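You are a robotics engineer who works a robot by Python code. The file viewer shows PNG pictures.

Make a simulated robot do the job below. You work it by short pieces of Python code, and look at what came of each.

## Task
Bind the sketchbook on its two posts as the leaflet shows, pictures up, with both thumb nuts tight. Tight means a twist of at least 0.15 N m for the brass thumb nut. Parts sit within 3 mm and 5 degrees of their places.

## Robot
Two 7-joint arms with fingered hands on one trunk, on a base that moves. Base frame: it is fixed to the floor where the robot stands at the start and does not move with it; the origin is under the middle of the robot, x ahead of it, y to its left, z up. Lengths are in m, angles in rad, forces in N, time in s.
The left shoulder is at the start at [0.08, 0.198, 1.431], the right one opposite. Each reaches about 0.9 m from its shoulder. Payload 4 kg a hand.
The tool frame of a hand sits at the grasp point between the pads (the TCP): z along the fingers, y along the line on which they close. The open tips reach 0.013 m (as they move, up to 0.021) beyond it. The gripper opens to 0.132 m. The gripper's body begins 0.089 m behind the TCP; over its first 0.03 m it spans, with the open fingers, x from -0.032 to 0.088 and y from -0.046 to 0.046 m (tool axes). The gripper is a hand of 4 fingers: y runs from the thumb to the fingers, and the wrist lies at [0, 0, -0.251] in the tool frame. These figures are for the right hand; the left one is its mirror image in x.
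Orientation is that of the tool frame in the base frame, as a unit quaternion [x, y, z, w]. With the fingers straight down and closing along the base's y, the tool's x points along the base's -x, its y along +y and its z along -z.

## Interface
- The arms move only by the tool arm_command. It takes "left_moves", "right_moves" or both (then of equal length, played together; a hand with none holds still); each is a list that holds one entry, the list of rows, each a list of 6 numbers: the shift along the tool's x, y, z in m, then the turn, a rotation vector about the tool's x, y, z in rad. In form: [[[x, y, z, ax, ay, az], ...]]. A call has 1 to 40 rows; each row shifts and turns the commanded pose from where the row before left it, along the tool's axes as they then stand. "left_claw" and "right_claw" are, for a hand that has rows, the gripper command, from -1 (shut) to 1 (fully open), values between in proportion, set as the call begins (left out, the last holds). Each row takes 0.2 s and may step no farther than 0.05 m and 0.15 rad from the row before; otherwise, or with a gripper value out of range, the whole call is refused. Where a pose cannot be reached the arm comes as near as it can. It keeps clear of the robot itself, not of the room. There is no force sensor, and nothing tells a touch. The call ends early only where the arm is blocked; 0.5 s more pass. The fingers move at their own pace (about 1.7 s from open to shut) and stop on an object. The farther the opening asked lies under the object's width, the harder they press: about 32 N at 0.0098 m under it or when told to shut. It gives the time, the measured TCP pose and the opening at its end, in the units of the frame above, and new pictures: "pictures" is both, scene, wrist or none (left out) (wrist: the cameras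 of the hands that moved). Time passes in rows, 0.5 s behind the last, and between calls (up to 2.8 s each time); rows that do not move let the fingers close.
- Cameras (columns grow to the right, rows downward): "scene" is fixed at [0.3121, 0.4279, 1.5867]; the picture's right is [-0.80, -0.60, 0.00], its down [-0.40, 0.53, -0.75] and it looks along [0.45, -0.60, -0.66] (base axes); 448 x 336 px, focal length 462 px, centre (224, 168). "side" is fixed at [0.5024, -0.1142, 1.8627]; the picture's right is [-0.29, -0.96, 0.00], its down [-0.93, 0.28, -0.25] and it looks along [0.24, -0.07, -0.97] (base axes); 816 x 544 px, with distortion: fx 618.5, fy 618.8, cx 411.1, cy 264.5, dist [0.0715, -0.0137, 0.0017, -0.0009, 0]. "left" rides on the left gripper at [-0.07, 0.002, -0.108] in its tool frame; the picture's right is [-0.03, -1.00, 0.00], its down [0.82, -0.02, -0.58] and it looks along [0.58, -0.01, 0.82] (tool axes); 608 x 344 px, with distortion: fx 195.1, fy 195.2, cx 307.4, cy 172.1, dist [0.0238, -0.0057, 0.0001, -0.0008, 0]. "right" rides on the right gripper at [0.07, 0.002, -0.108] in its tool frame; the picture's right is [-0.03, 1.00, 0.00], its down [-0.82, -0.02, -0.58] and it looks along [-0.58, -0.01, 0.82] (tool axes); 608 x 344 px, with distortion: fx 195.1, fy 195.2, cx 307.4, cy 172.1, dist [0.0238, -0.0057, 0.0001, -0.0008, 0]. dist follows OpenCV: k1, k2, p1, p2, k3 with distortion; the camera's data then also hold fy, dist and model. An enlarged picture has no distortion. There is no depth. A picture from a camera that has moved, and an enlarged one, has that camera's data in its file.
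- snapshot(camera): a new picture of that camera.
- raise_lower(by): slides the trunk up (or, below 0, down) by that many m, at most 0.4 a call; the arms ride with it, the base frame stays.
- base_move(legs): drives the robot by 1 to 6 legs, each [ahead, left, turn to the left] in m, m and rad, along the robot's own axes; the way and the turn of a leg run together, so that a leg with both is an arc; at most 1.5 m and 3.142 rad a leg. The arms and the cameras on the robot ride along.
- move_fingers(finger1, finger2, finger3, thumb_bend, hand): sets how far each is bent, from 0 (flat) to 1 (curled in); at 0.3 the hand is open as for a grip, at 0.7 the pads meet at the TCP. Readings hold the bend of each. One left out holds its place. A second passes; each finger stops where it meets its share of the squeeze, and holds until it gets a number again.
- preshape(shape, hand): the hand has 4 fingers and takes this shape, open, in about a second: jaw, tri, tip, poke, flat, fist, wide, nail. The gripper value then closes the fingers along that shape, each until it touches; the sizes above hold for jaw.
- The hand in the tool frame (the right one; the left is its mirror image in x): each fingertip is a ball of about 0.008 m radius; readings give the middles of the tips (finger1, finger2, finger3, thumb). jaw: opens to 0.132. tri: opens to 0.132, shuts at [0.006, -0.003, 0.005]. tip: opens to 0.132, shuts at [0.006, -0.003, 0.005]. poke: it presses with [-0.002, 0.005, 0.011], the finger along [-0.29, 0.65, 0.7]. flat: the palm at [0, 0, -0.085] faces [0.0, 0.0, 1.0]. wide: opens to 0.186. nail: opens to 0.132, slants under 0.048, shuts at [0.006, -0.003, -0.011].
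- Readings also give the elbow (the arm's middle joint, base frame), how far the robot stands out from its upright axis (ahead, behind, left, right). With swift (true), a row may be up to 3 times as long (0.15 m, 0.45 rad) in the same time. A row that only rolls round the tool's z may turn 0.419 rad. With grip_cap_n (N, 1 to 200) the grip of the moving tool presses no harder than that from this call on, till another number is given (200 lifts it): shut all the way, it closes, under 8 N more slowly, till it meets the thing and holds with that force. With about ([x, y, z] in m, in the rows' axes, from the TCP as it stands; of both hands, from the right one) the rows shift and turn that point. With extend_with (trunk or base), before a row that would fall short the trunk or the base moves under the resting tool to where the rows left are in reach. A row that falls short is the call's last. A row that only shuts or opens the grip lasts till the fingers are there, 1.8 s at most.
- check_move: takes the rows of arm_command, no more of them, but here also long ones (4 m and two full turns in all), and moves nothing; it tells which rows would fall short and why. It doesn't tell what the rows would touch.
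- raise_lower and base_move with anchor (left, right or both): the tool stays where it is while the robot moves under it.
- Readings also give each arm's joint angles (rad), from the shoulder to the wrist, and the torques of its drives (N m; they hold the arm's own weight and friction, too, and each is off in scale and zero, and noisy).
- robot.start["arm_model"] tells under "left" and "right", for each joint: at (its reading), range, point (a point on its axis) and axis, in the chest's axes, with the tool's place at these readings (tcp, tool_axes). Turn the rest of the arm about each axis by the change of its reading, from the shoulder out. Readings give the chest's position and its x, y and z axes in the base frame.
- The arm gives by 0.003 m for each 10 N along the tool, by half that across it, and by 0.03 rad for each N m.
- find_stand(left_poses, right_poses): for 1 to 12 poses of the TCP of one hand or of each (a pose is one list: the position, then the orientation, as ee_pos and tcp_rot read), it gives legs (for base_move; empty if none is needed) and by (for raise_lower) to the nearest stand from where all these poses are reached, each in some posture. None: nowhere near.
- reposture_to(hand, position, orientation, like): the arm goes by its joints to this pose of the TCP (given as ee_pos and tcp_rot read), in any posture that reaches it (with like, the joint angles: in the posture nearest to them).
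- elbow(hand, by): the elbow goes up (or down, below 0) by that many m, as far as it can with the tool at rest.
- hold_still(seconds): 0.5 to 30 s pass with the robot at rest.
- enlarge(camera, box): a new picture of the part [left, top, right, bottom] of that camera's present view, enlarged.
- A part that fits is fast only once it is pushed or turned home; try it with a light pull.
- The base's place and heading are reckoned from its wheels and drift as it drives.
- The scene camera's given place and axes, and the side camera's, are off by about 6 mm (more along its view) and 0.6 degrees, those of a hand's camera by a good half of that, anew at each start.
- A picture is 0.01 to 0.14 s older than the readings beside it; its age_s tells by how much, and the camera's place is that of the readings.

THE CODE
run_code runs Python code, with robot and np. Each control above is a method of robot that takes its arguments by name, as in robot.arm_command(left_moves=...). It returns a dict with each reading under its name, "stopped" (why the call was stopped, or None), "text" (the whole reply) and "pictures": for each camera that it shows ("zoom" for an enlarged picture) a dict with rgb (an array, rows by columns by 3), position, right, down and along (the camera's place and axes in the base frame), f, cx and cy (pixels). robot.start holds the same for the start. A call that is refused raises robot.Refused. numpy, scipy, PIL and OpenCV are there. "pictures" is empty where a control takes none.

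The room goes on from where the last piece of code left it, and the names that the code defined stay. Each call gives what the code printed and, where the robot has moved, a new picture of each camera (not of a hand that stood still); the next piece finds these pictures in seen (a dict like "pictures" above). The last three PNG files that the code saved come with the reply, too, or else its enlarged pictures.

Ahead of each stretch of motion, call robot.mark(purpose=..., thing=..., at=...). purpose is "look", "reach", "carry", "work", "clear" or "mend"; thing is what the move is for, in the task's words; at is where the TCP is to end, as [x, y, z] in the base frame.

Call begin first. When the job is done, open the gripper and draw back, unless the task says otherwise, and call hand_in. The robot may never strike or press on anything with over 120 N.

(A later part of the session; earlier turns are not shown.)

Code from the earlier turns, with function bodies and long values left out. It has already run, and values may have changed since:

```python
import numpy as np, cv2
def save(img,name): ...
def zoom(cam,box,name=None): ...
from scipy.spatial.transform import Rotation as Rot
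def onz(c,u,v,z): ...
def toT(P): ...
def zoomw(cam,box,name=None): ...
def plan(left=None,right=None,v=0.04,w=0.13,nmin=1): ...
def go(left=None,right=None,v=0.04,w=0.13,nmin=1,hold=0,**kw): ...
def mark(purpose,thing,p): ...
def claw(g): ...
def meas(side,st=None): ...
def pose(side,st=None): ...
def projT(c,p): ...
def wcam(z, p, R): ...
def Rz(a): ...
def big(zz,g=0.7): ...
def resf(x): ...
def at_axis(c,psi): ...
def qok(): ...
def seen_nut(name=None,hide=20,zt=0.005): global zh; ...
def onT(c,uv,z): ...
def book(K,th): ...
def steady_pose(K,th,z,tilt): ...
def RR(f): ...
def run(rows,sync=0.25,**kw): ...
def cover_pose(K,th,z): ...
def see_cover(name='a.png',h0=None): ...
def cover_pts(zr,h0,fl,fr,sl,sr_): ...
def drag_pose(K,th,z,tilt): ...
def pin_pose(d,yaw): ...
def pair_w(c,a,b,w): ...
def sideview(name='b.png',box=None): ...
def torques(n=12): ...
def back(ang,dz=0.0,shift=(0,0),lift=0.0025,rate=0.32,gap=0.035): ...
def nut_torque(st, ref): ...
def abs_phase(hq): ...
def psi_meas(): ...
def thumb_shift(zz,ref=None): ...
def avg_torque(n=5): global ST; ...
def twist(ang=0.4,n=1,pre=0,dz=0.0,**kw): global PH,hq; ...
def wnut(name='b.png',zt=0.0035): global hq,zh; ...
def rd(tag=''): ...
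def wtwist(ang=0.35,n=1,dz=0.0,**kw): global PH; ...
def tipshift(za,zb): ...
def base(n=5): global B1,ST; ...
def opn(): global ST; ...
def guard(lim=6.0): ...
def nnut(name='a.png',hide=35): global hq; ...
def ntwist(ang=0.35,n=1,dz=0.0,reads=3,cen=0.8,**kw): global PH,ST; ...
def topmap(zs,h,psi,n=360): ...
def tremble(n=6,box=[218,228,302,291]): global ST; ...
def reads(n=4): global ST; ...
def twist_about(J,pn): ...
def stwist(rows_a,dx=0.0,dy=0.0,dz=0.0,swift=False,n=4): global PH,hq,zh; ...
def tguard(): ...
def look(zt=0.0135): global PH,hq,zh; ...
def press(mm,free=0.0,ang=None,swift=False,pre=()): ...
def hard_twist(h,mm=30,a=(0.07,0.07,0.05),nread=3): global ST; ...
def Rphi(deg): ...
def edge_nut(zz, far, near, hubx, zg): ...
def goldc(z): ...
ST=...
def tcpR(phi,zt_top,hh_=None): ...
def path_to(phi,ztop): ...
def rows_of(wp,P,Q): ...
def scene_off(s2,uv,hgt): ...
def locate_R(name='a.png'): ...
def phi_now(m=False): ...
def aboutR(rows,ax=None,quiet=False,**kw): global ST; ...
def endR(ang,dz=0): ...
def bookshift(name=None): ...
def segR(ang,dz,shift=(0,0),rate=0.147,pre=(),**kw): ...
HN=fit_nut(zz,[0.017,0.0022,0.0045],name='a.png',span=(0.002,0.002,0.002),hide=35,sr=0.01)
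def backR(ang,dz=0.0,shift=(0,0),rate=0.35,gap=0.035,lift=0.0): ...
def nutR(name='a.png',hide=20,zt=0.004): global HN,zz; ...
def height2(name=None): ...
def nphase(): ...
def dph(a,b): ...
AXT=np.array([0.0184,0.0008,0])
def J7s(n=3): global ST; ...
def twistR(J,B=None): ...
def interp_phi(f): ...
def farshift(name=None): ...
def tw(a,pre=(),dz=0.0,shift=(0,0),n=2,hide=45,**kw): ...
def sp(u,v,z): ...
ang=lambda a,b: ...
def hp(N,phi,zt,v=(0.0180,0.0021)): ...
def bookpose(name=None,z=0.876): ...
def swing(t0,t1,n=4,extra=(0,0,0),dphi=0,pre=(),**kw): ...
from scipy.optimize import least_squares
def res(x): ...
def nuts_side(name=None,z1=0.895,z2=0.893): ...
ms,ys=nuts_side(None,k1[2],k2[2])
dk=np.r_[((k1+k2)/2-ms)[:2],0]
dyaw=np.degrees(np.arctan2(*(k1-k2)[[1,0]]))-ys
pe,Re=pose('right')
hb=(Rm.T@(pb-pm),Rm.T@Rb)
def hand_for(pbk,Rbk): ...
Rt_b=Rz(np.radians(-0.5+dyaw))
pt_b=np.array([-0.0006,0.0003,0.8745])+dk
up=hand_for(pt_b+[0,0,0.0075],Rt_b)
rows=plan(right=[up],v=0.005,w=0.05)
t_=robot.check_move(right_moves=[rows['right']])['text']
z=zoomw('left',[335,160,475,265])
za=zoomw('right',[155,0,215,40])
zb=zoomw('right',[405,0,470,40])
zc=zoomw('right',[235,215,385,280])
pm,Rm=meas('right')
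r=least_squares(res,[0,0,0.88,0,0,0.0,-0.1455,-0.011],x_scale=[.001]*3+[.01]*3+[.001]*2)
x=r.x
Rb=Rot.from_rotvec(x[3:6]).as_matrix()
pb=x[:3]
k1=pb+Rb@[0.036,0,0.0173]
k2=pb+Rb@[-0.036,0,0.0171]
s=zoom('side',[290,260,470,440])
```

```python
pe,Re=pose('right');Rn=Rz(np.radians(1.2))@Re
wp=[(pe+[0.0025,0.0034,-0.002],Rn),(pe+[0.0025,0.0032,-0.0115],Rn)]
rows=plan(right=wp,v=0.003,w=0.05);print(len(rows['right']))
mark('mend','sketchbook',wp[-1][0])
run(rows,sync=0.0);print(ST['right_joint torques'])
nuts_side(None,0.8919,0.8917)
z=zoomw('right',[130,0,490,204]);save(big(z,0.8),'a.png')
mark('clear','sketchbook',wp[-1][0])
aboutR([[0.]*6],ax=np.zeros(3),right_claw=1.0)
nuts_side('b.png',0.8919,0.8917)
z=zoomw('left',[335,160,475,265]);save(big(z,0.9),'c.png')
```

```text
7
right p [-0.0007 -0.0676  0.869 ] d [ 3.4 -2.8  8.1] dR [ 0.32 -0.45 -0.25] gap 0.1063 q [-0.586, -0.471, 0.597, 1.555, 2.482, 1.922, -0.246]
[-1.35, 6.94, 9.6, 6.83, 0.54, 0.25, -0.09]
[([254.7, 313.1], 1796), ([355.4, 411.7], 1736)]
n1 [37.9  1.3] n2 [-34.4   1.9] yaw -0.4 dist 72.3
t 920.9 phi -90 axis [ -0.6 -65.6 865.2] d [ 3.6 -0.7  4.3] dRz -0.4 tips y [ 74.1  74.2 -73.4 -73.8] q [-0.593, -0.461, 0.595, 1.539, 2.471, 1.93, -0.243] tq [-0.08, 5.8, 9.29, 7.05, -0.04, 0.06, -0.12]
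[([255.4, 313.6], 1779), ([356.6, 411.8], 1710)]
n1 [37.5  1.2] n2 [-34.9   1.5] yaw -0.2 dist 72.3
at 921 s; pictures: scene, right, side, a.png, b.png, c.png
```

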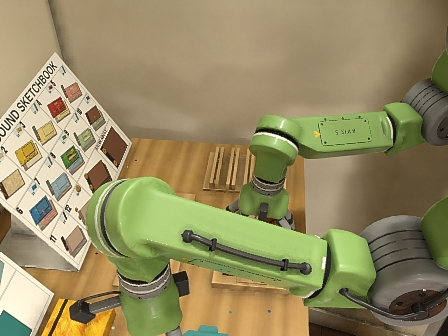

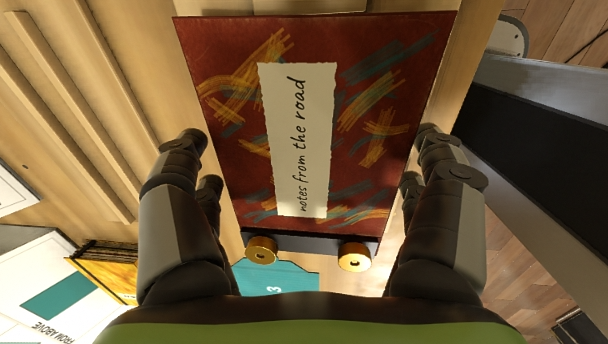

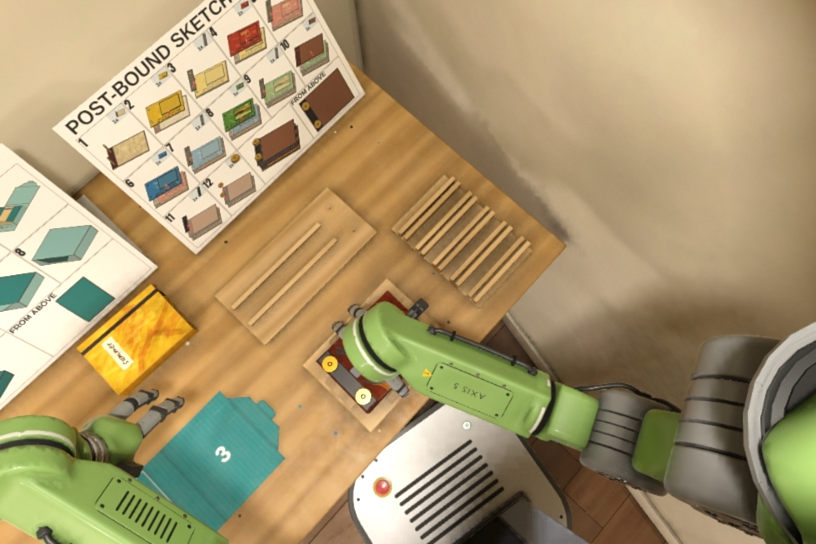

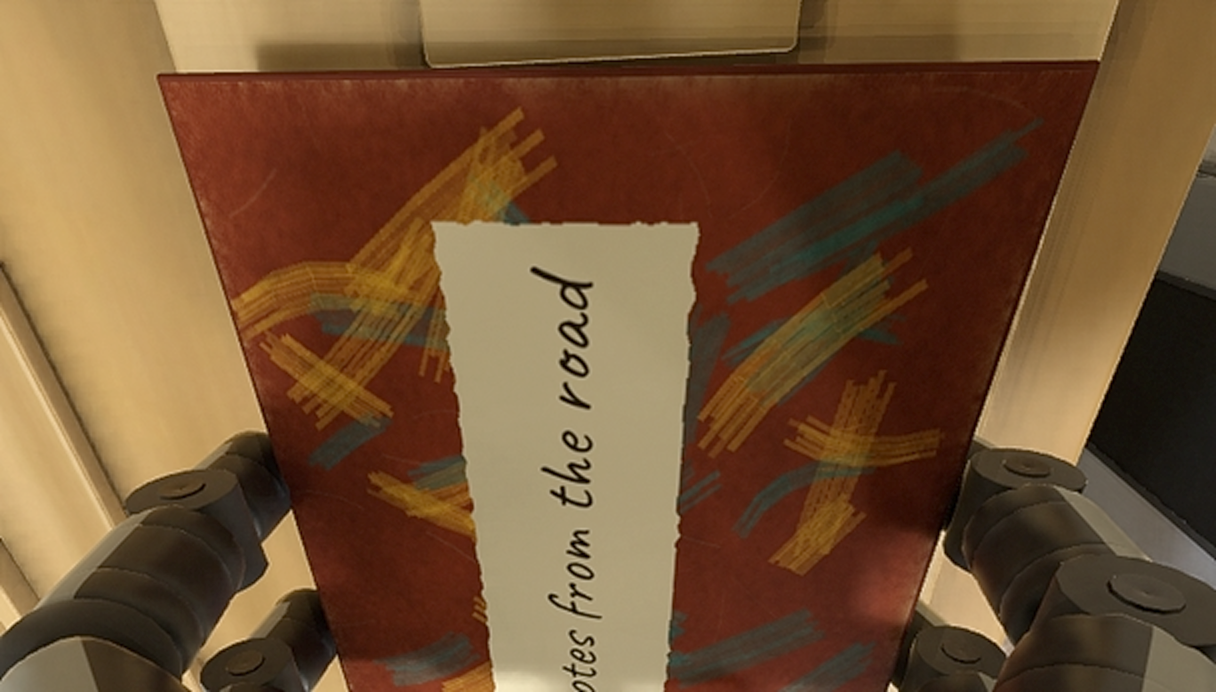

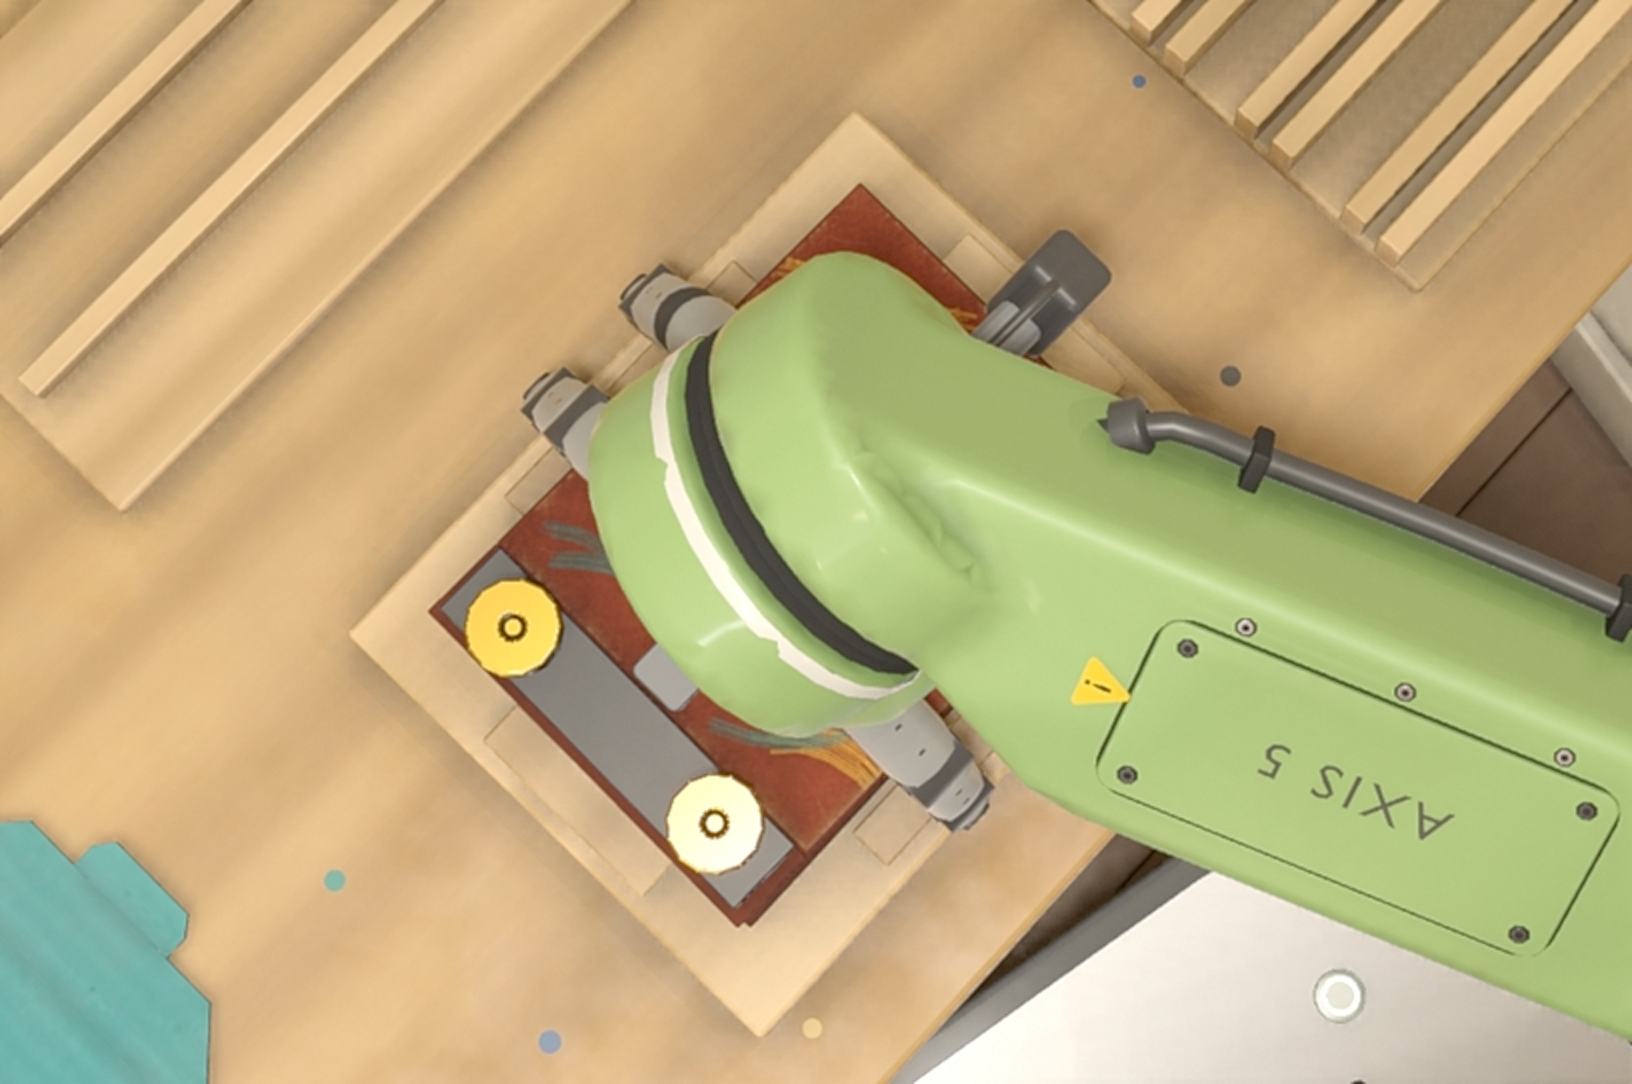

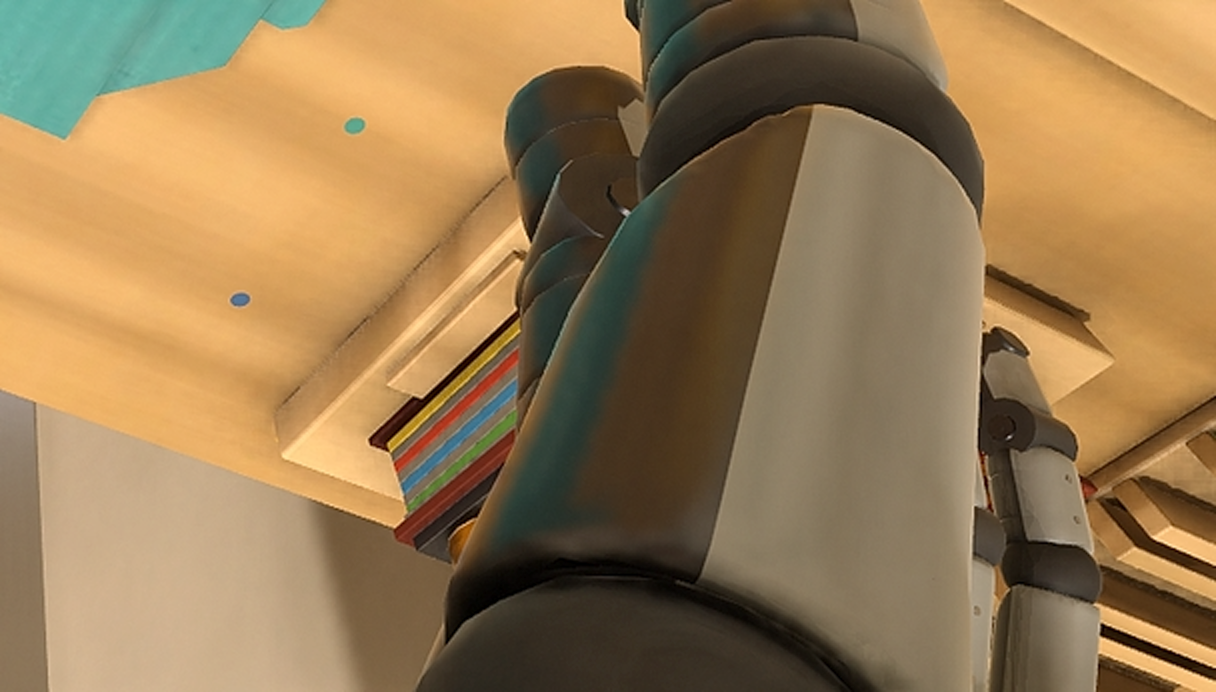

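```python
pe,Re=pose('right');offR=np.array([0.0030,-0.0010,0.004])
w1=(pe+[0.003,0.002,0.040],Rphi(-93))
mark('clear','sketchbook',w1[0])
go(right=[(pe+[0,0,0.02],Re),w1],v=0.02,w=0.08,sync=0.0)
N1=np.array([0.0375-0.0010,0.0012-0.0013,0.8925])-offR
pe,Re=pose('right');g=hp(N1,-155.5,0.0035)
wp=[(np.r_[(pe[:2]+g[0][:2])/2,0.914],Rphi(-125)),(np.r_[g[0][:2],0.909],g[1]),g]
rows=plan(right=wp,v=0.02,w=0.14);t_=robot.check_move(right_moves=[rows['right']])['text'];print(len(rows['right']),t_[:40])
assert t_.startswith('every')
mark('reach','brass thumb nut',g[0])
run(rows,sync=0.0,right_claw=claw(0.038))
nutR('a.png',zt=0.003);Jf=[ST['right_joint torques']];print(Jf);bookpose('b.png',0.8745)
```

```text
right p [ 0.0029 -0.063   0.9056] d [ 4.1 -0.2  4.7] dR [-0.15 -0.21 -0.23] gap 0.1306 q [-0.564, -0.44, 0.724, 1.494, 2.351, 2.217, -0.382]
11 every row is in reach
right fingertips a
right p [0.0551 0.0055 0.897 ] d [ 4.4 -0.9  5. ] dR [-0.45  0.25 -0.13] gap 0.0374 q [-0.686, -0.075, 0.483, 1.356, 2.354, 2.208, 0.833]
nut top in tool [17.45  4.57  4.62] tilt [-0.1 -0.8] phase 4.8 score 0.82
[[0.0, 10.43, 11.44, 7.17, 0.03, 0.14, -0.1]]
book yaw -1.5 far +X corner [  55.2 -146.3]
at 925 s; pictures: scene, right, side, a.png, b.png
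```

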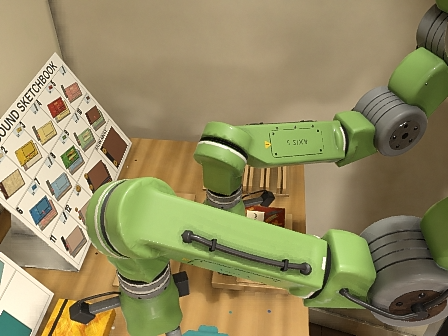

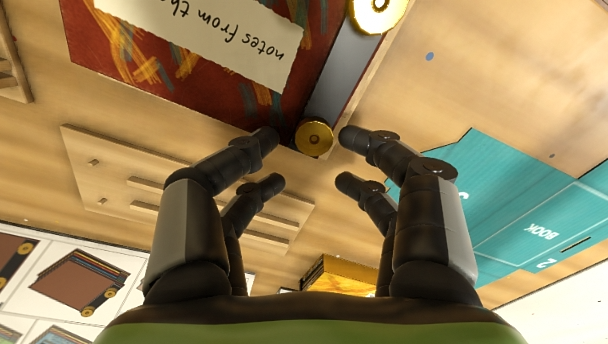

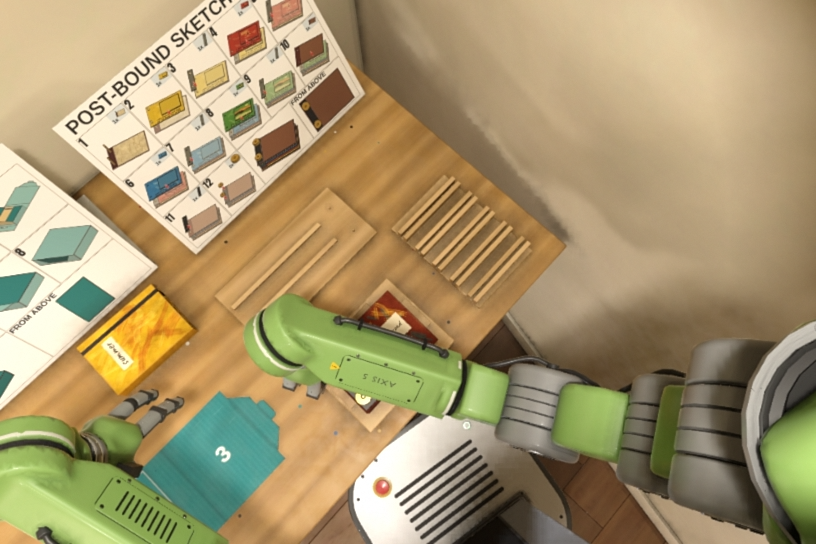

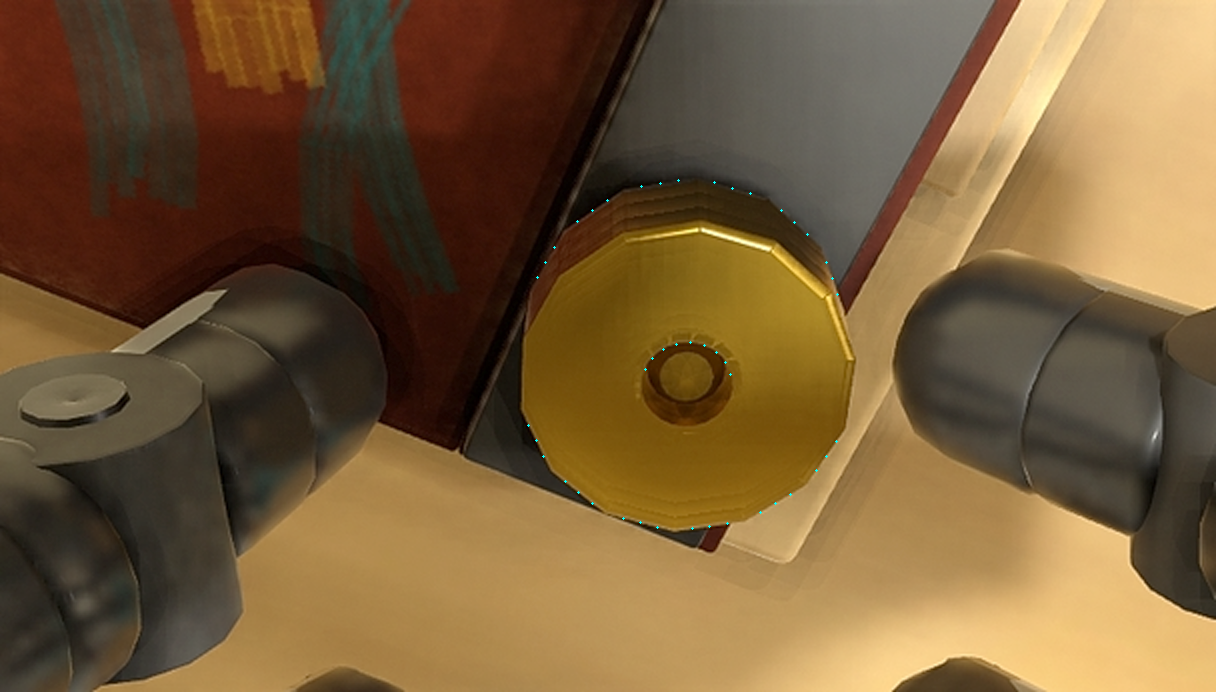

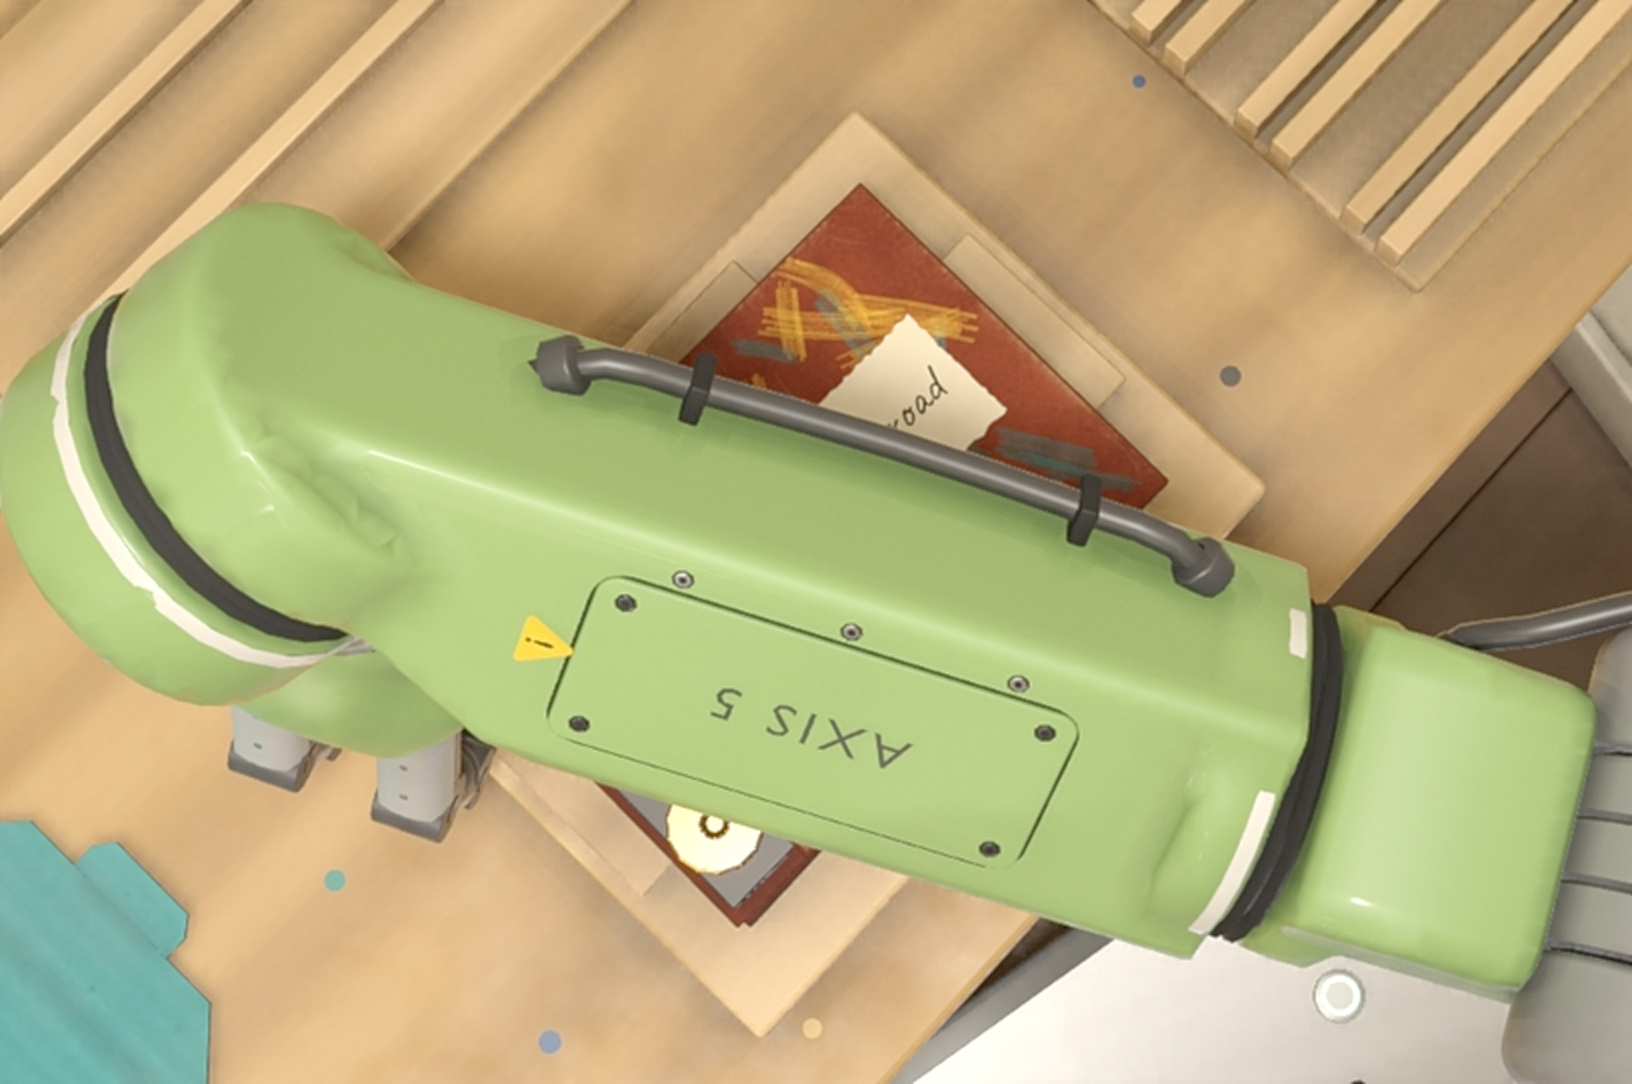

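```python
d_=np.array([-0.0003,0.0023,0.0037])
mark('reach','brass thumb nut',pose('right')[0]+pose('right')[1]@d_)
aboutR([[*(d_*[1,0.8,0.4]),0,0,0],[*(d_*[0,0.2,0.6]),0,0,0]],ax=AXT,right_claw=claw(0.033));Jf.append(ST['right_joint torques'])
nutR('a.png',zt=0.001)
e=HN[0]-[0.0178,0.0022,0.001];print('off',e*1000)
if abs(e[0])<0.0006 and abs(e[1])<0.0012 and abs(e[2])<0.001:
    mark('work','brass thumb nut',pose('right')[0])
    aboutR([[0.]*6]*2,ax=AXT,right_claw=-1,grip_cap_n=17)
    print((np.array(ST['right_fingertips'])*1000).round(1).tolist())
    nutR('b.png',hide=35,zt=0.001)
```

```text
t 925.6 phi -156 axis [ 35.    1.2 893.4] d [ 2.  -0.8  5. ] dRz -0.5 tips y [ 25.1  24.7 -24.9 -23.7] q [-0.693, -0.075, 0.473, 1.358, 2.365, 2.192, 0.857] tq [0.07, 10.17, 10.88, 6.88, -0.02, 0.25, -0.12]
nut top in tool [16.63  1.65  0.97] tilt [-0.1 -0.7] phase 4.5 score 0.87
off [-1.1734 -0.5524 -0.0267]
at 926 s; pictures: scene, right, side, a.png
```

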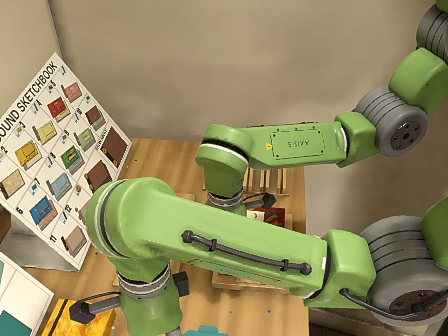

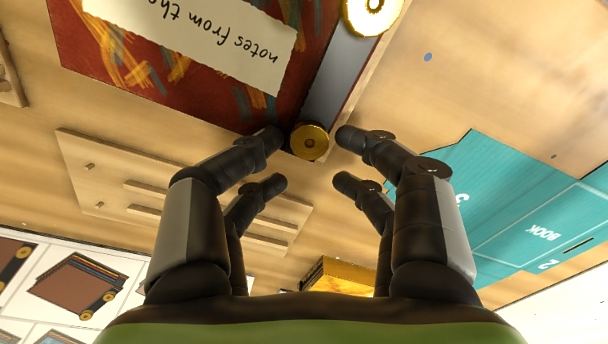

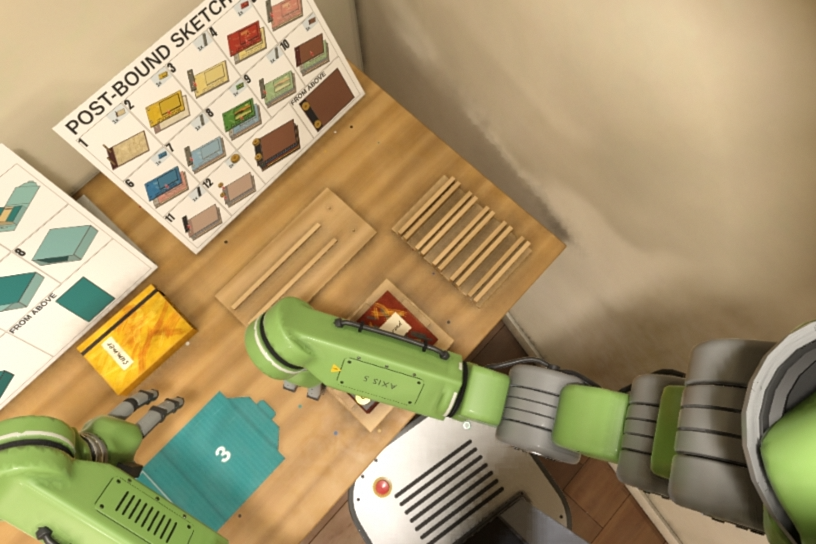

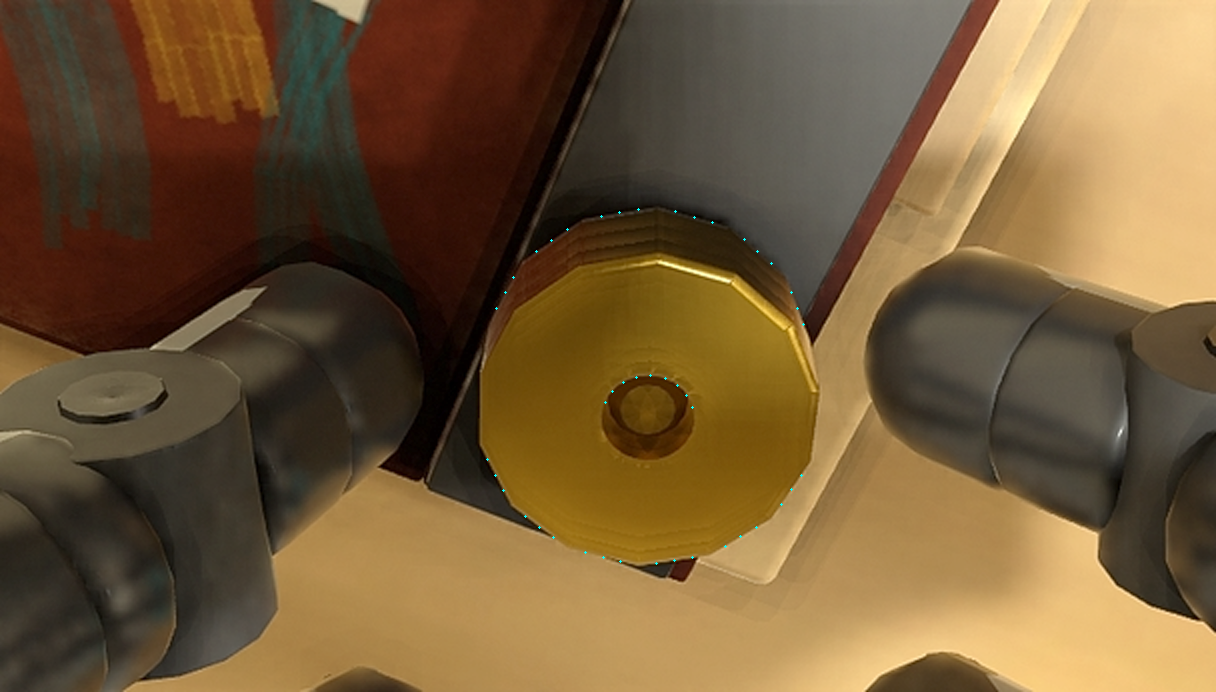

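```python
for k in range(2):
    d_=np.array([e[0]*0.85,e[1]*0.5,0])
    mark('reach','brass thumb nut',pose('right')[0]+pose('right')[1]@d_)
    aboutR([[*d_,0,0,0]],ax=AXT);Jf.append(ST['right_joint torques'])
    nutR('a.png',zt=0.001);e=HN[0]-[0.0179,0.0022,0.001];print('off',e*1000)
    if abs(e[0])<0.0006: break
if abs(e[0])<0.0006 and abs(e[1])<0.0012 and abs(e[2])<0.001:
    mark('work','brass thumb nut',pose('right')[0])
    aboutR([[0.]*6]*2,ax=AXT,right_claw=-1,grip_cap_n=17)
    print((np.array(ST['right_fingertips'])*1000).round(1).tolist())
    nutR('b.png',hide=35,zt=0.001)
```

```text
t 926.1 phi -156 axis [ 36.7   0.5 892.6] d [ 2.7 -1.6  4.2] dRz -0.5 tips y [ 23.5  24.7 -24.9 -24.1] q [-0.689, -0.072, 0.471, 1.354, 2.367, 2.189, 0.855] tq [0.02, 11.01, 10.94, 6.66, -0.07, 0.2, -0.15]
nut top in tool [17.47  2.58  0.44] tilt [-0.1 -0.7] phase 4.6 score 0.83
off [-0.4276  0.3847 -0.5646]
t 927.4 phi -156 axis [ 36.4   0.6 892.4] d [ 2.4 -1.5  4. ] dRz -0.5 tips y [ 20.8   8.7  -7.9 -18.6] q [-0.689, -0.072, 0.471, 1.354, 2.367, 2.189, 0.857] tq [-0.2, 10.8, 10.88, 6.89, -0.03, 0.16, -0.12]
[[18.9, 20.8, 5.6], [-18.1, 8.7, 5.1], [-18.5, -7.9, 4.9], [18.1, -18.6, 7.1]]
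nut top in tool [17.32  2.45  0.62] tilt [-0.4 -0.7] phase 4.4 score 0.75
at 927 s; pictures: scene, right, side, a.png, b.png
```

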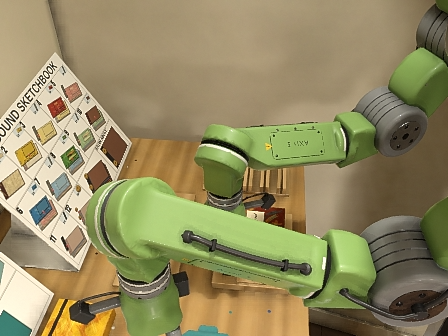

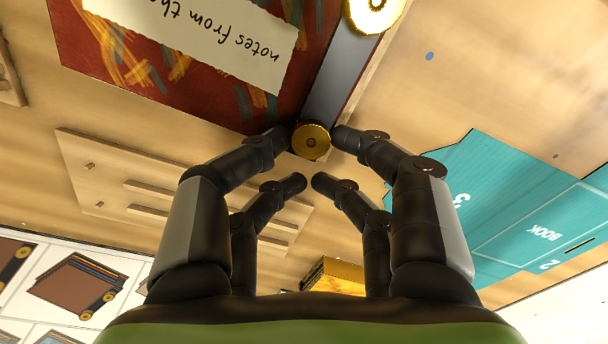

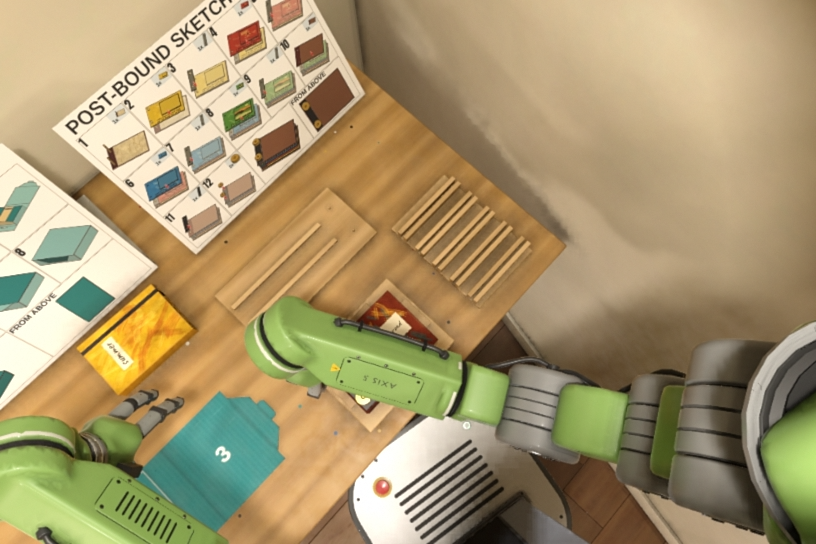

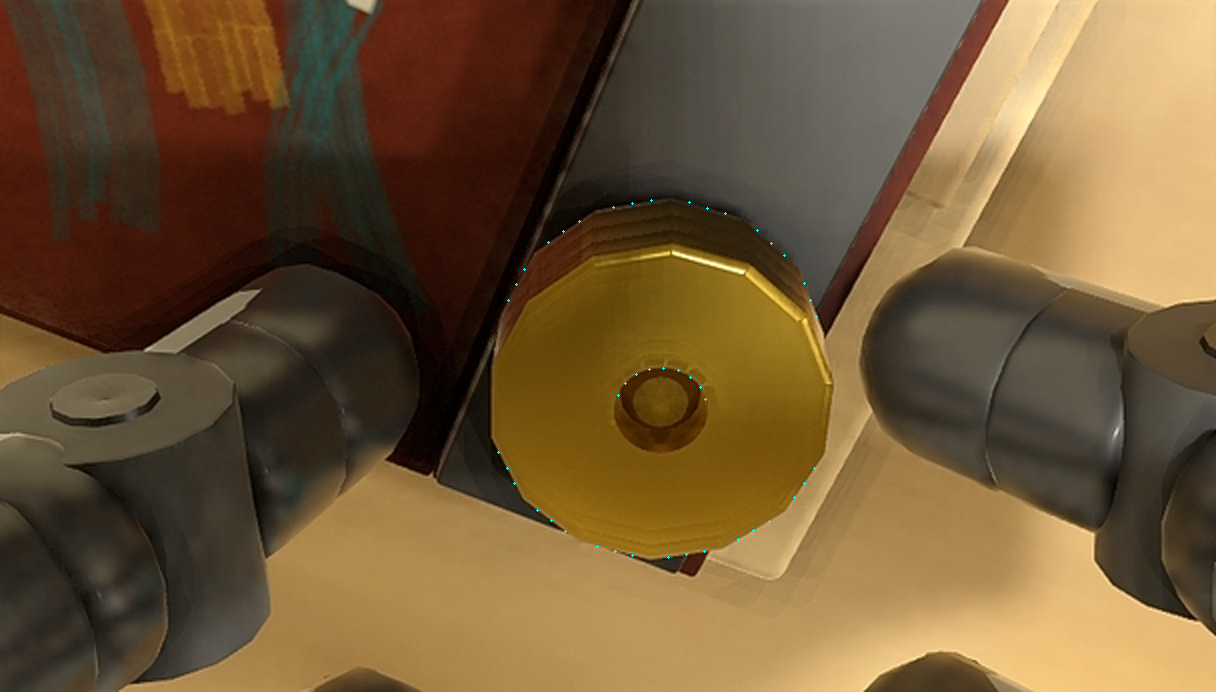

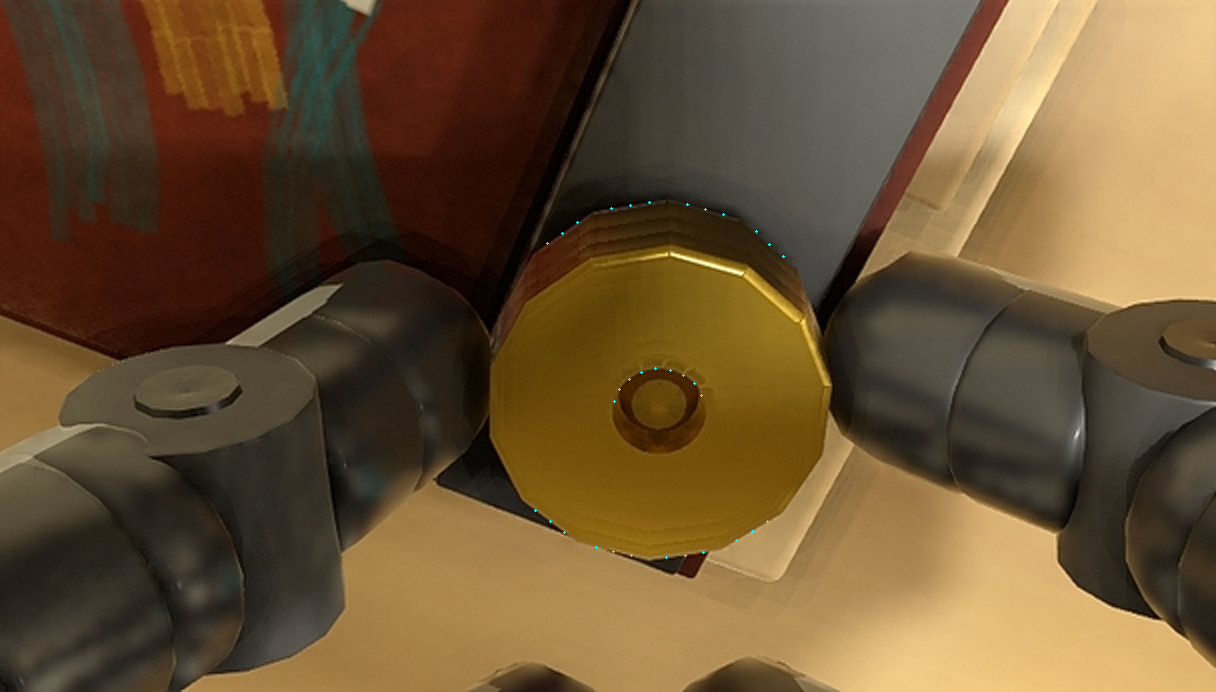

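```python
BR=np.mean(Jf,0);print(BR);BR[6]=-0.10
ST=robot.hold_still(seconds=0.5)
print((np.array(ST['right_fingertips'])*1000).round(1).tolist(),ST['right_joint torques'])
nutR('b.png',hide=40,zt=0.001);twistR(ST['right_joint torques'])
```

```text
[ 0.03   10.5367 11.0867  6.9033 -0.02    0.1967 -0.1233]
[[17.5, 14.9, 2.3], [-17.9, 3.3, 3.4], [-18.0, -3.9, 2.7], [17.9, -12.8, 2.5]] [0.28, 10.32, 9.89, 6.19, 0.08, 0.37, -0.06]
nut top in tool [17.64  2.01  1.61] tilt [ 0.  -0.7] phase 11.6 score 0.72
on nut: F [0.7 0.4 1.6] twist 0.034
at 928 s; pictures: scene, side, b.png
```

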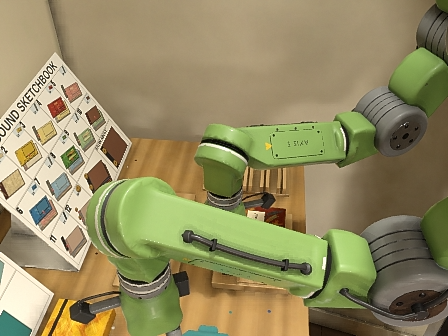

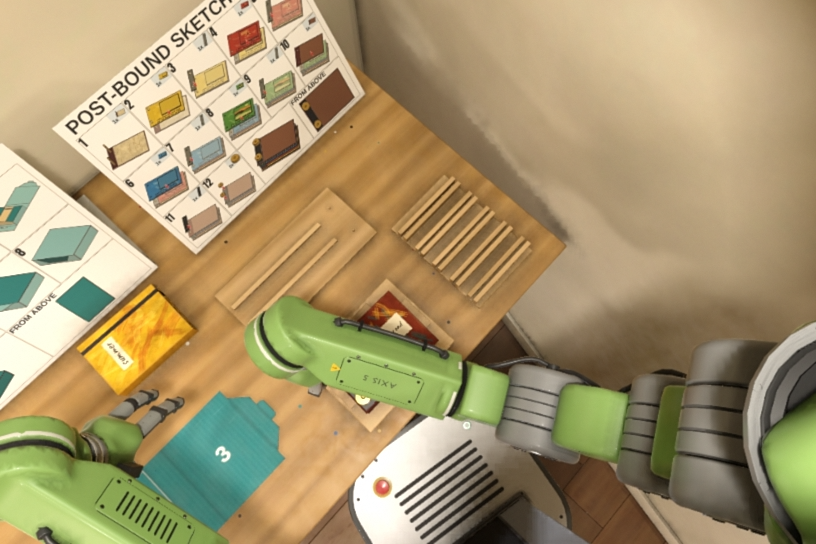

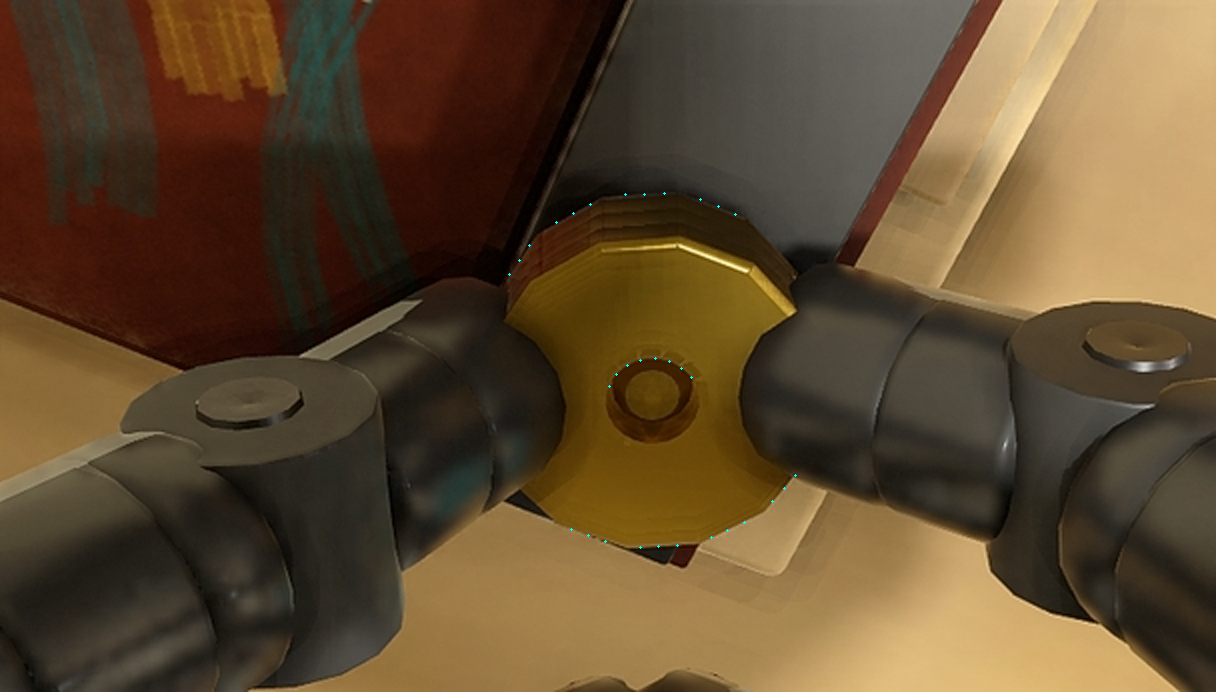

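```python
def tws(a,shift=(0,0),dz=0.0,**kw):
    d_=pose('right')[1].T@np.array([shift[0],shift[1],-dz])
    mark('work','brass thumb nut',endR(a));aboutR([[*d_,0,0,a]],ax=AXT,**kw)
    f=np.array(ST['right_fingertips'])*1000;print(' tips',f[[0,3]].round(1).tolist())
    nutR('a.png',hide=45,zt=0.0015);print(' abs phase %.1f'%((nphase()-phi_now(True))%(360/14)))
    T_=twistR(ST['right_joint torques']);y_,cn=bookpose(None,0.8745)
    ok=abs(HN[0][0]-0.0179)<0.0014 and f[0,1]-f[3,1]>24 and np.linalg.norm(cn[:2]-[0.0545,-0.1468])<0.003
    return T_,ok
ph0=nphase()
for k in range(4):
    T_,ok=tws(0.055)
    if not ok or T_>0.22 or abs(dph(nphase(),ph0))>5: break
```

```text
t 928.6 phi -159 axis [ 35.9  -0.5 894.5] d [ 1.9 -2.4  6.1] dRz -0.2 tips y [ 14.9   3.3  -3.9 -12.7] q [-0.688, -0.066, 0.469, 1.353, 2.36, 2.197, 0.895] tq [0.37, 10.39, 9.85, 6.49, 0.06, 0.39, 0.03]
 tips [[17.5, 14.9, 2.3], [18.2, -12.7, 3.8]]
nut top in tool [17.98  2.09  1.78] tilt [ 0.1 -1.1] phase 7.4 score 0.69
 abs phase 12.0
on nut: F [0.5 0.4 1.4] twist 0.124
book yaw -2.2 far +X corner [  53.6 -147. ]
t 929.2 phi -162 axis [ 36.5   0.2 894.2] d [ 2.5 -1.8  5.9] dRz -0.1 tips y [ 14.9   3.3  -3.9 -12.7] q [-0.684, -0.068, 0.463, 1.365, 2.367, 2.192, 0.951] tq [-0.49, 9.8, 10.36, 6.39, 0.53, 0.51, 0.1]
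 tips [[17.5, 14.9, 2.3], [18.2, -12.7, 3.8]]
nut top in tool [18.31  1.66  1.63] tilt [-0.3 -0.4] phase 4.1 score 0.79
 abs phase 11.7
on nut: F [-0.3  2.4  2.6] twist 0.155
book yaw -2.5 far +X corner [  53.6 -147. ]
at 929 s; pictures: scene, right, side, a.png
```

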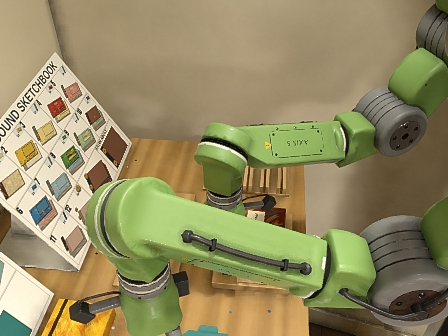

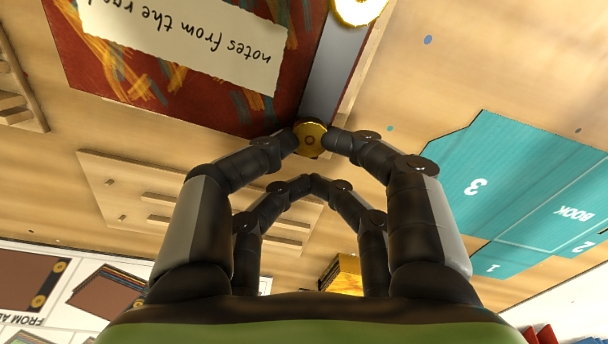

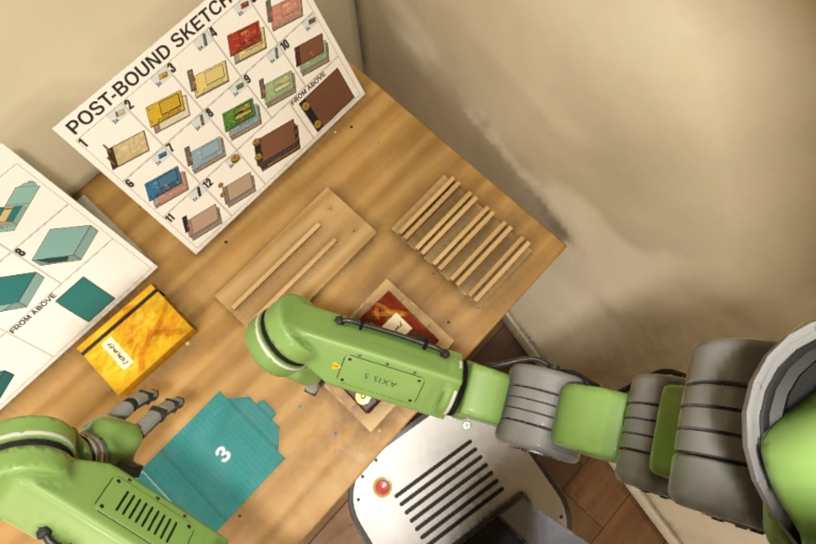

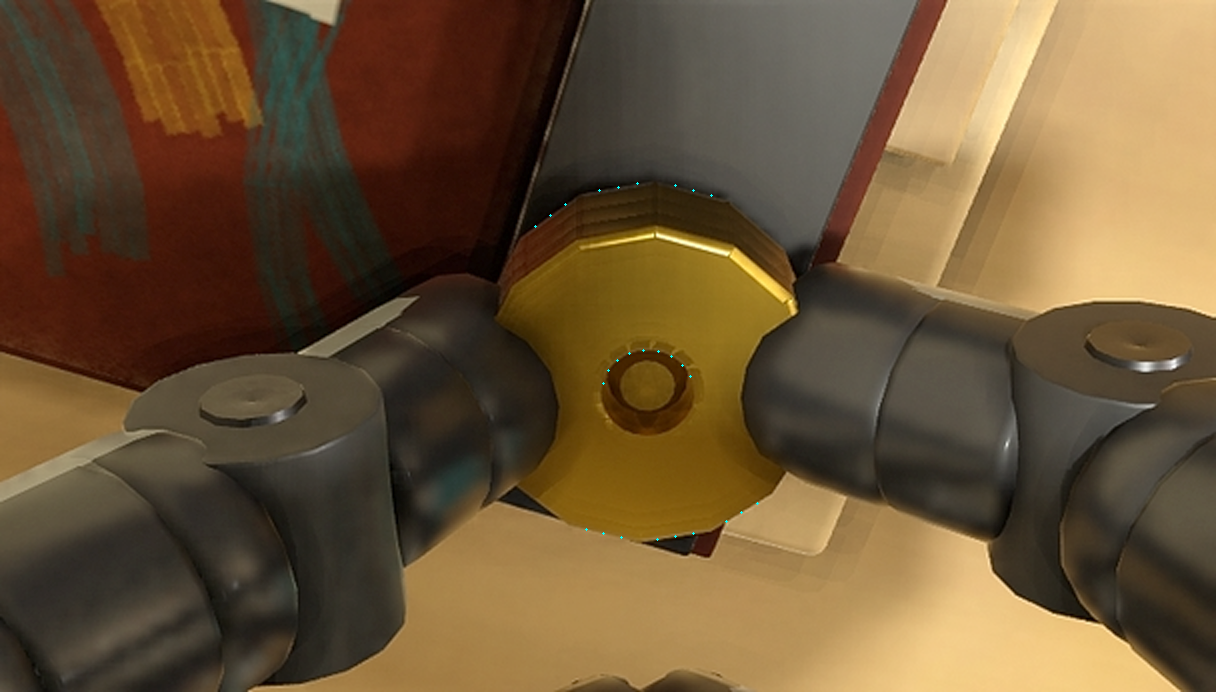

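```python
for k in range(3):
    T_,ok=tws(0.05)
    if not ok: break
    T_=twistR(J7s(1))
    if T_>0.24 or 12<nphase()<21: break
```

```text
t 929.9 phi -165 axis [ 38.8   0.7 893.4] d [ 4.8 -1.2  5.1] dRz -0.1 tips y [ 12.5   3.3  -2.7 -12.2] q [-0.682, -0.063, 0.456, 1.365, 2.365, 2.192, 1.0] tq [-1.22, 7.4, 8.41, 5.64, 0.33, 0.97, -0.06]
 tips [[18.4, 12.5, 3.2], [18.1, -12.2, 3.9]]
nut top in tool [22.93  1.22  0.65] tilt [-3.3  5. ] phase 21.5 score 0.32
 abs phase 6.2
on nut: F [3.7 0.8 2.8] twist 0.029
book yaw -1.3 far +X corner [  53.2 -147.4]
at 930 s; pictures: scene, side, a.png
```

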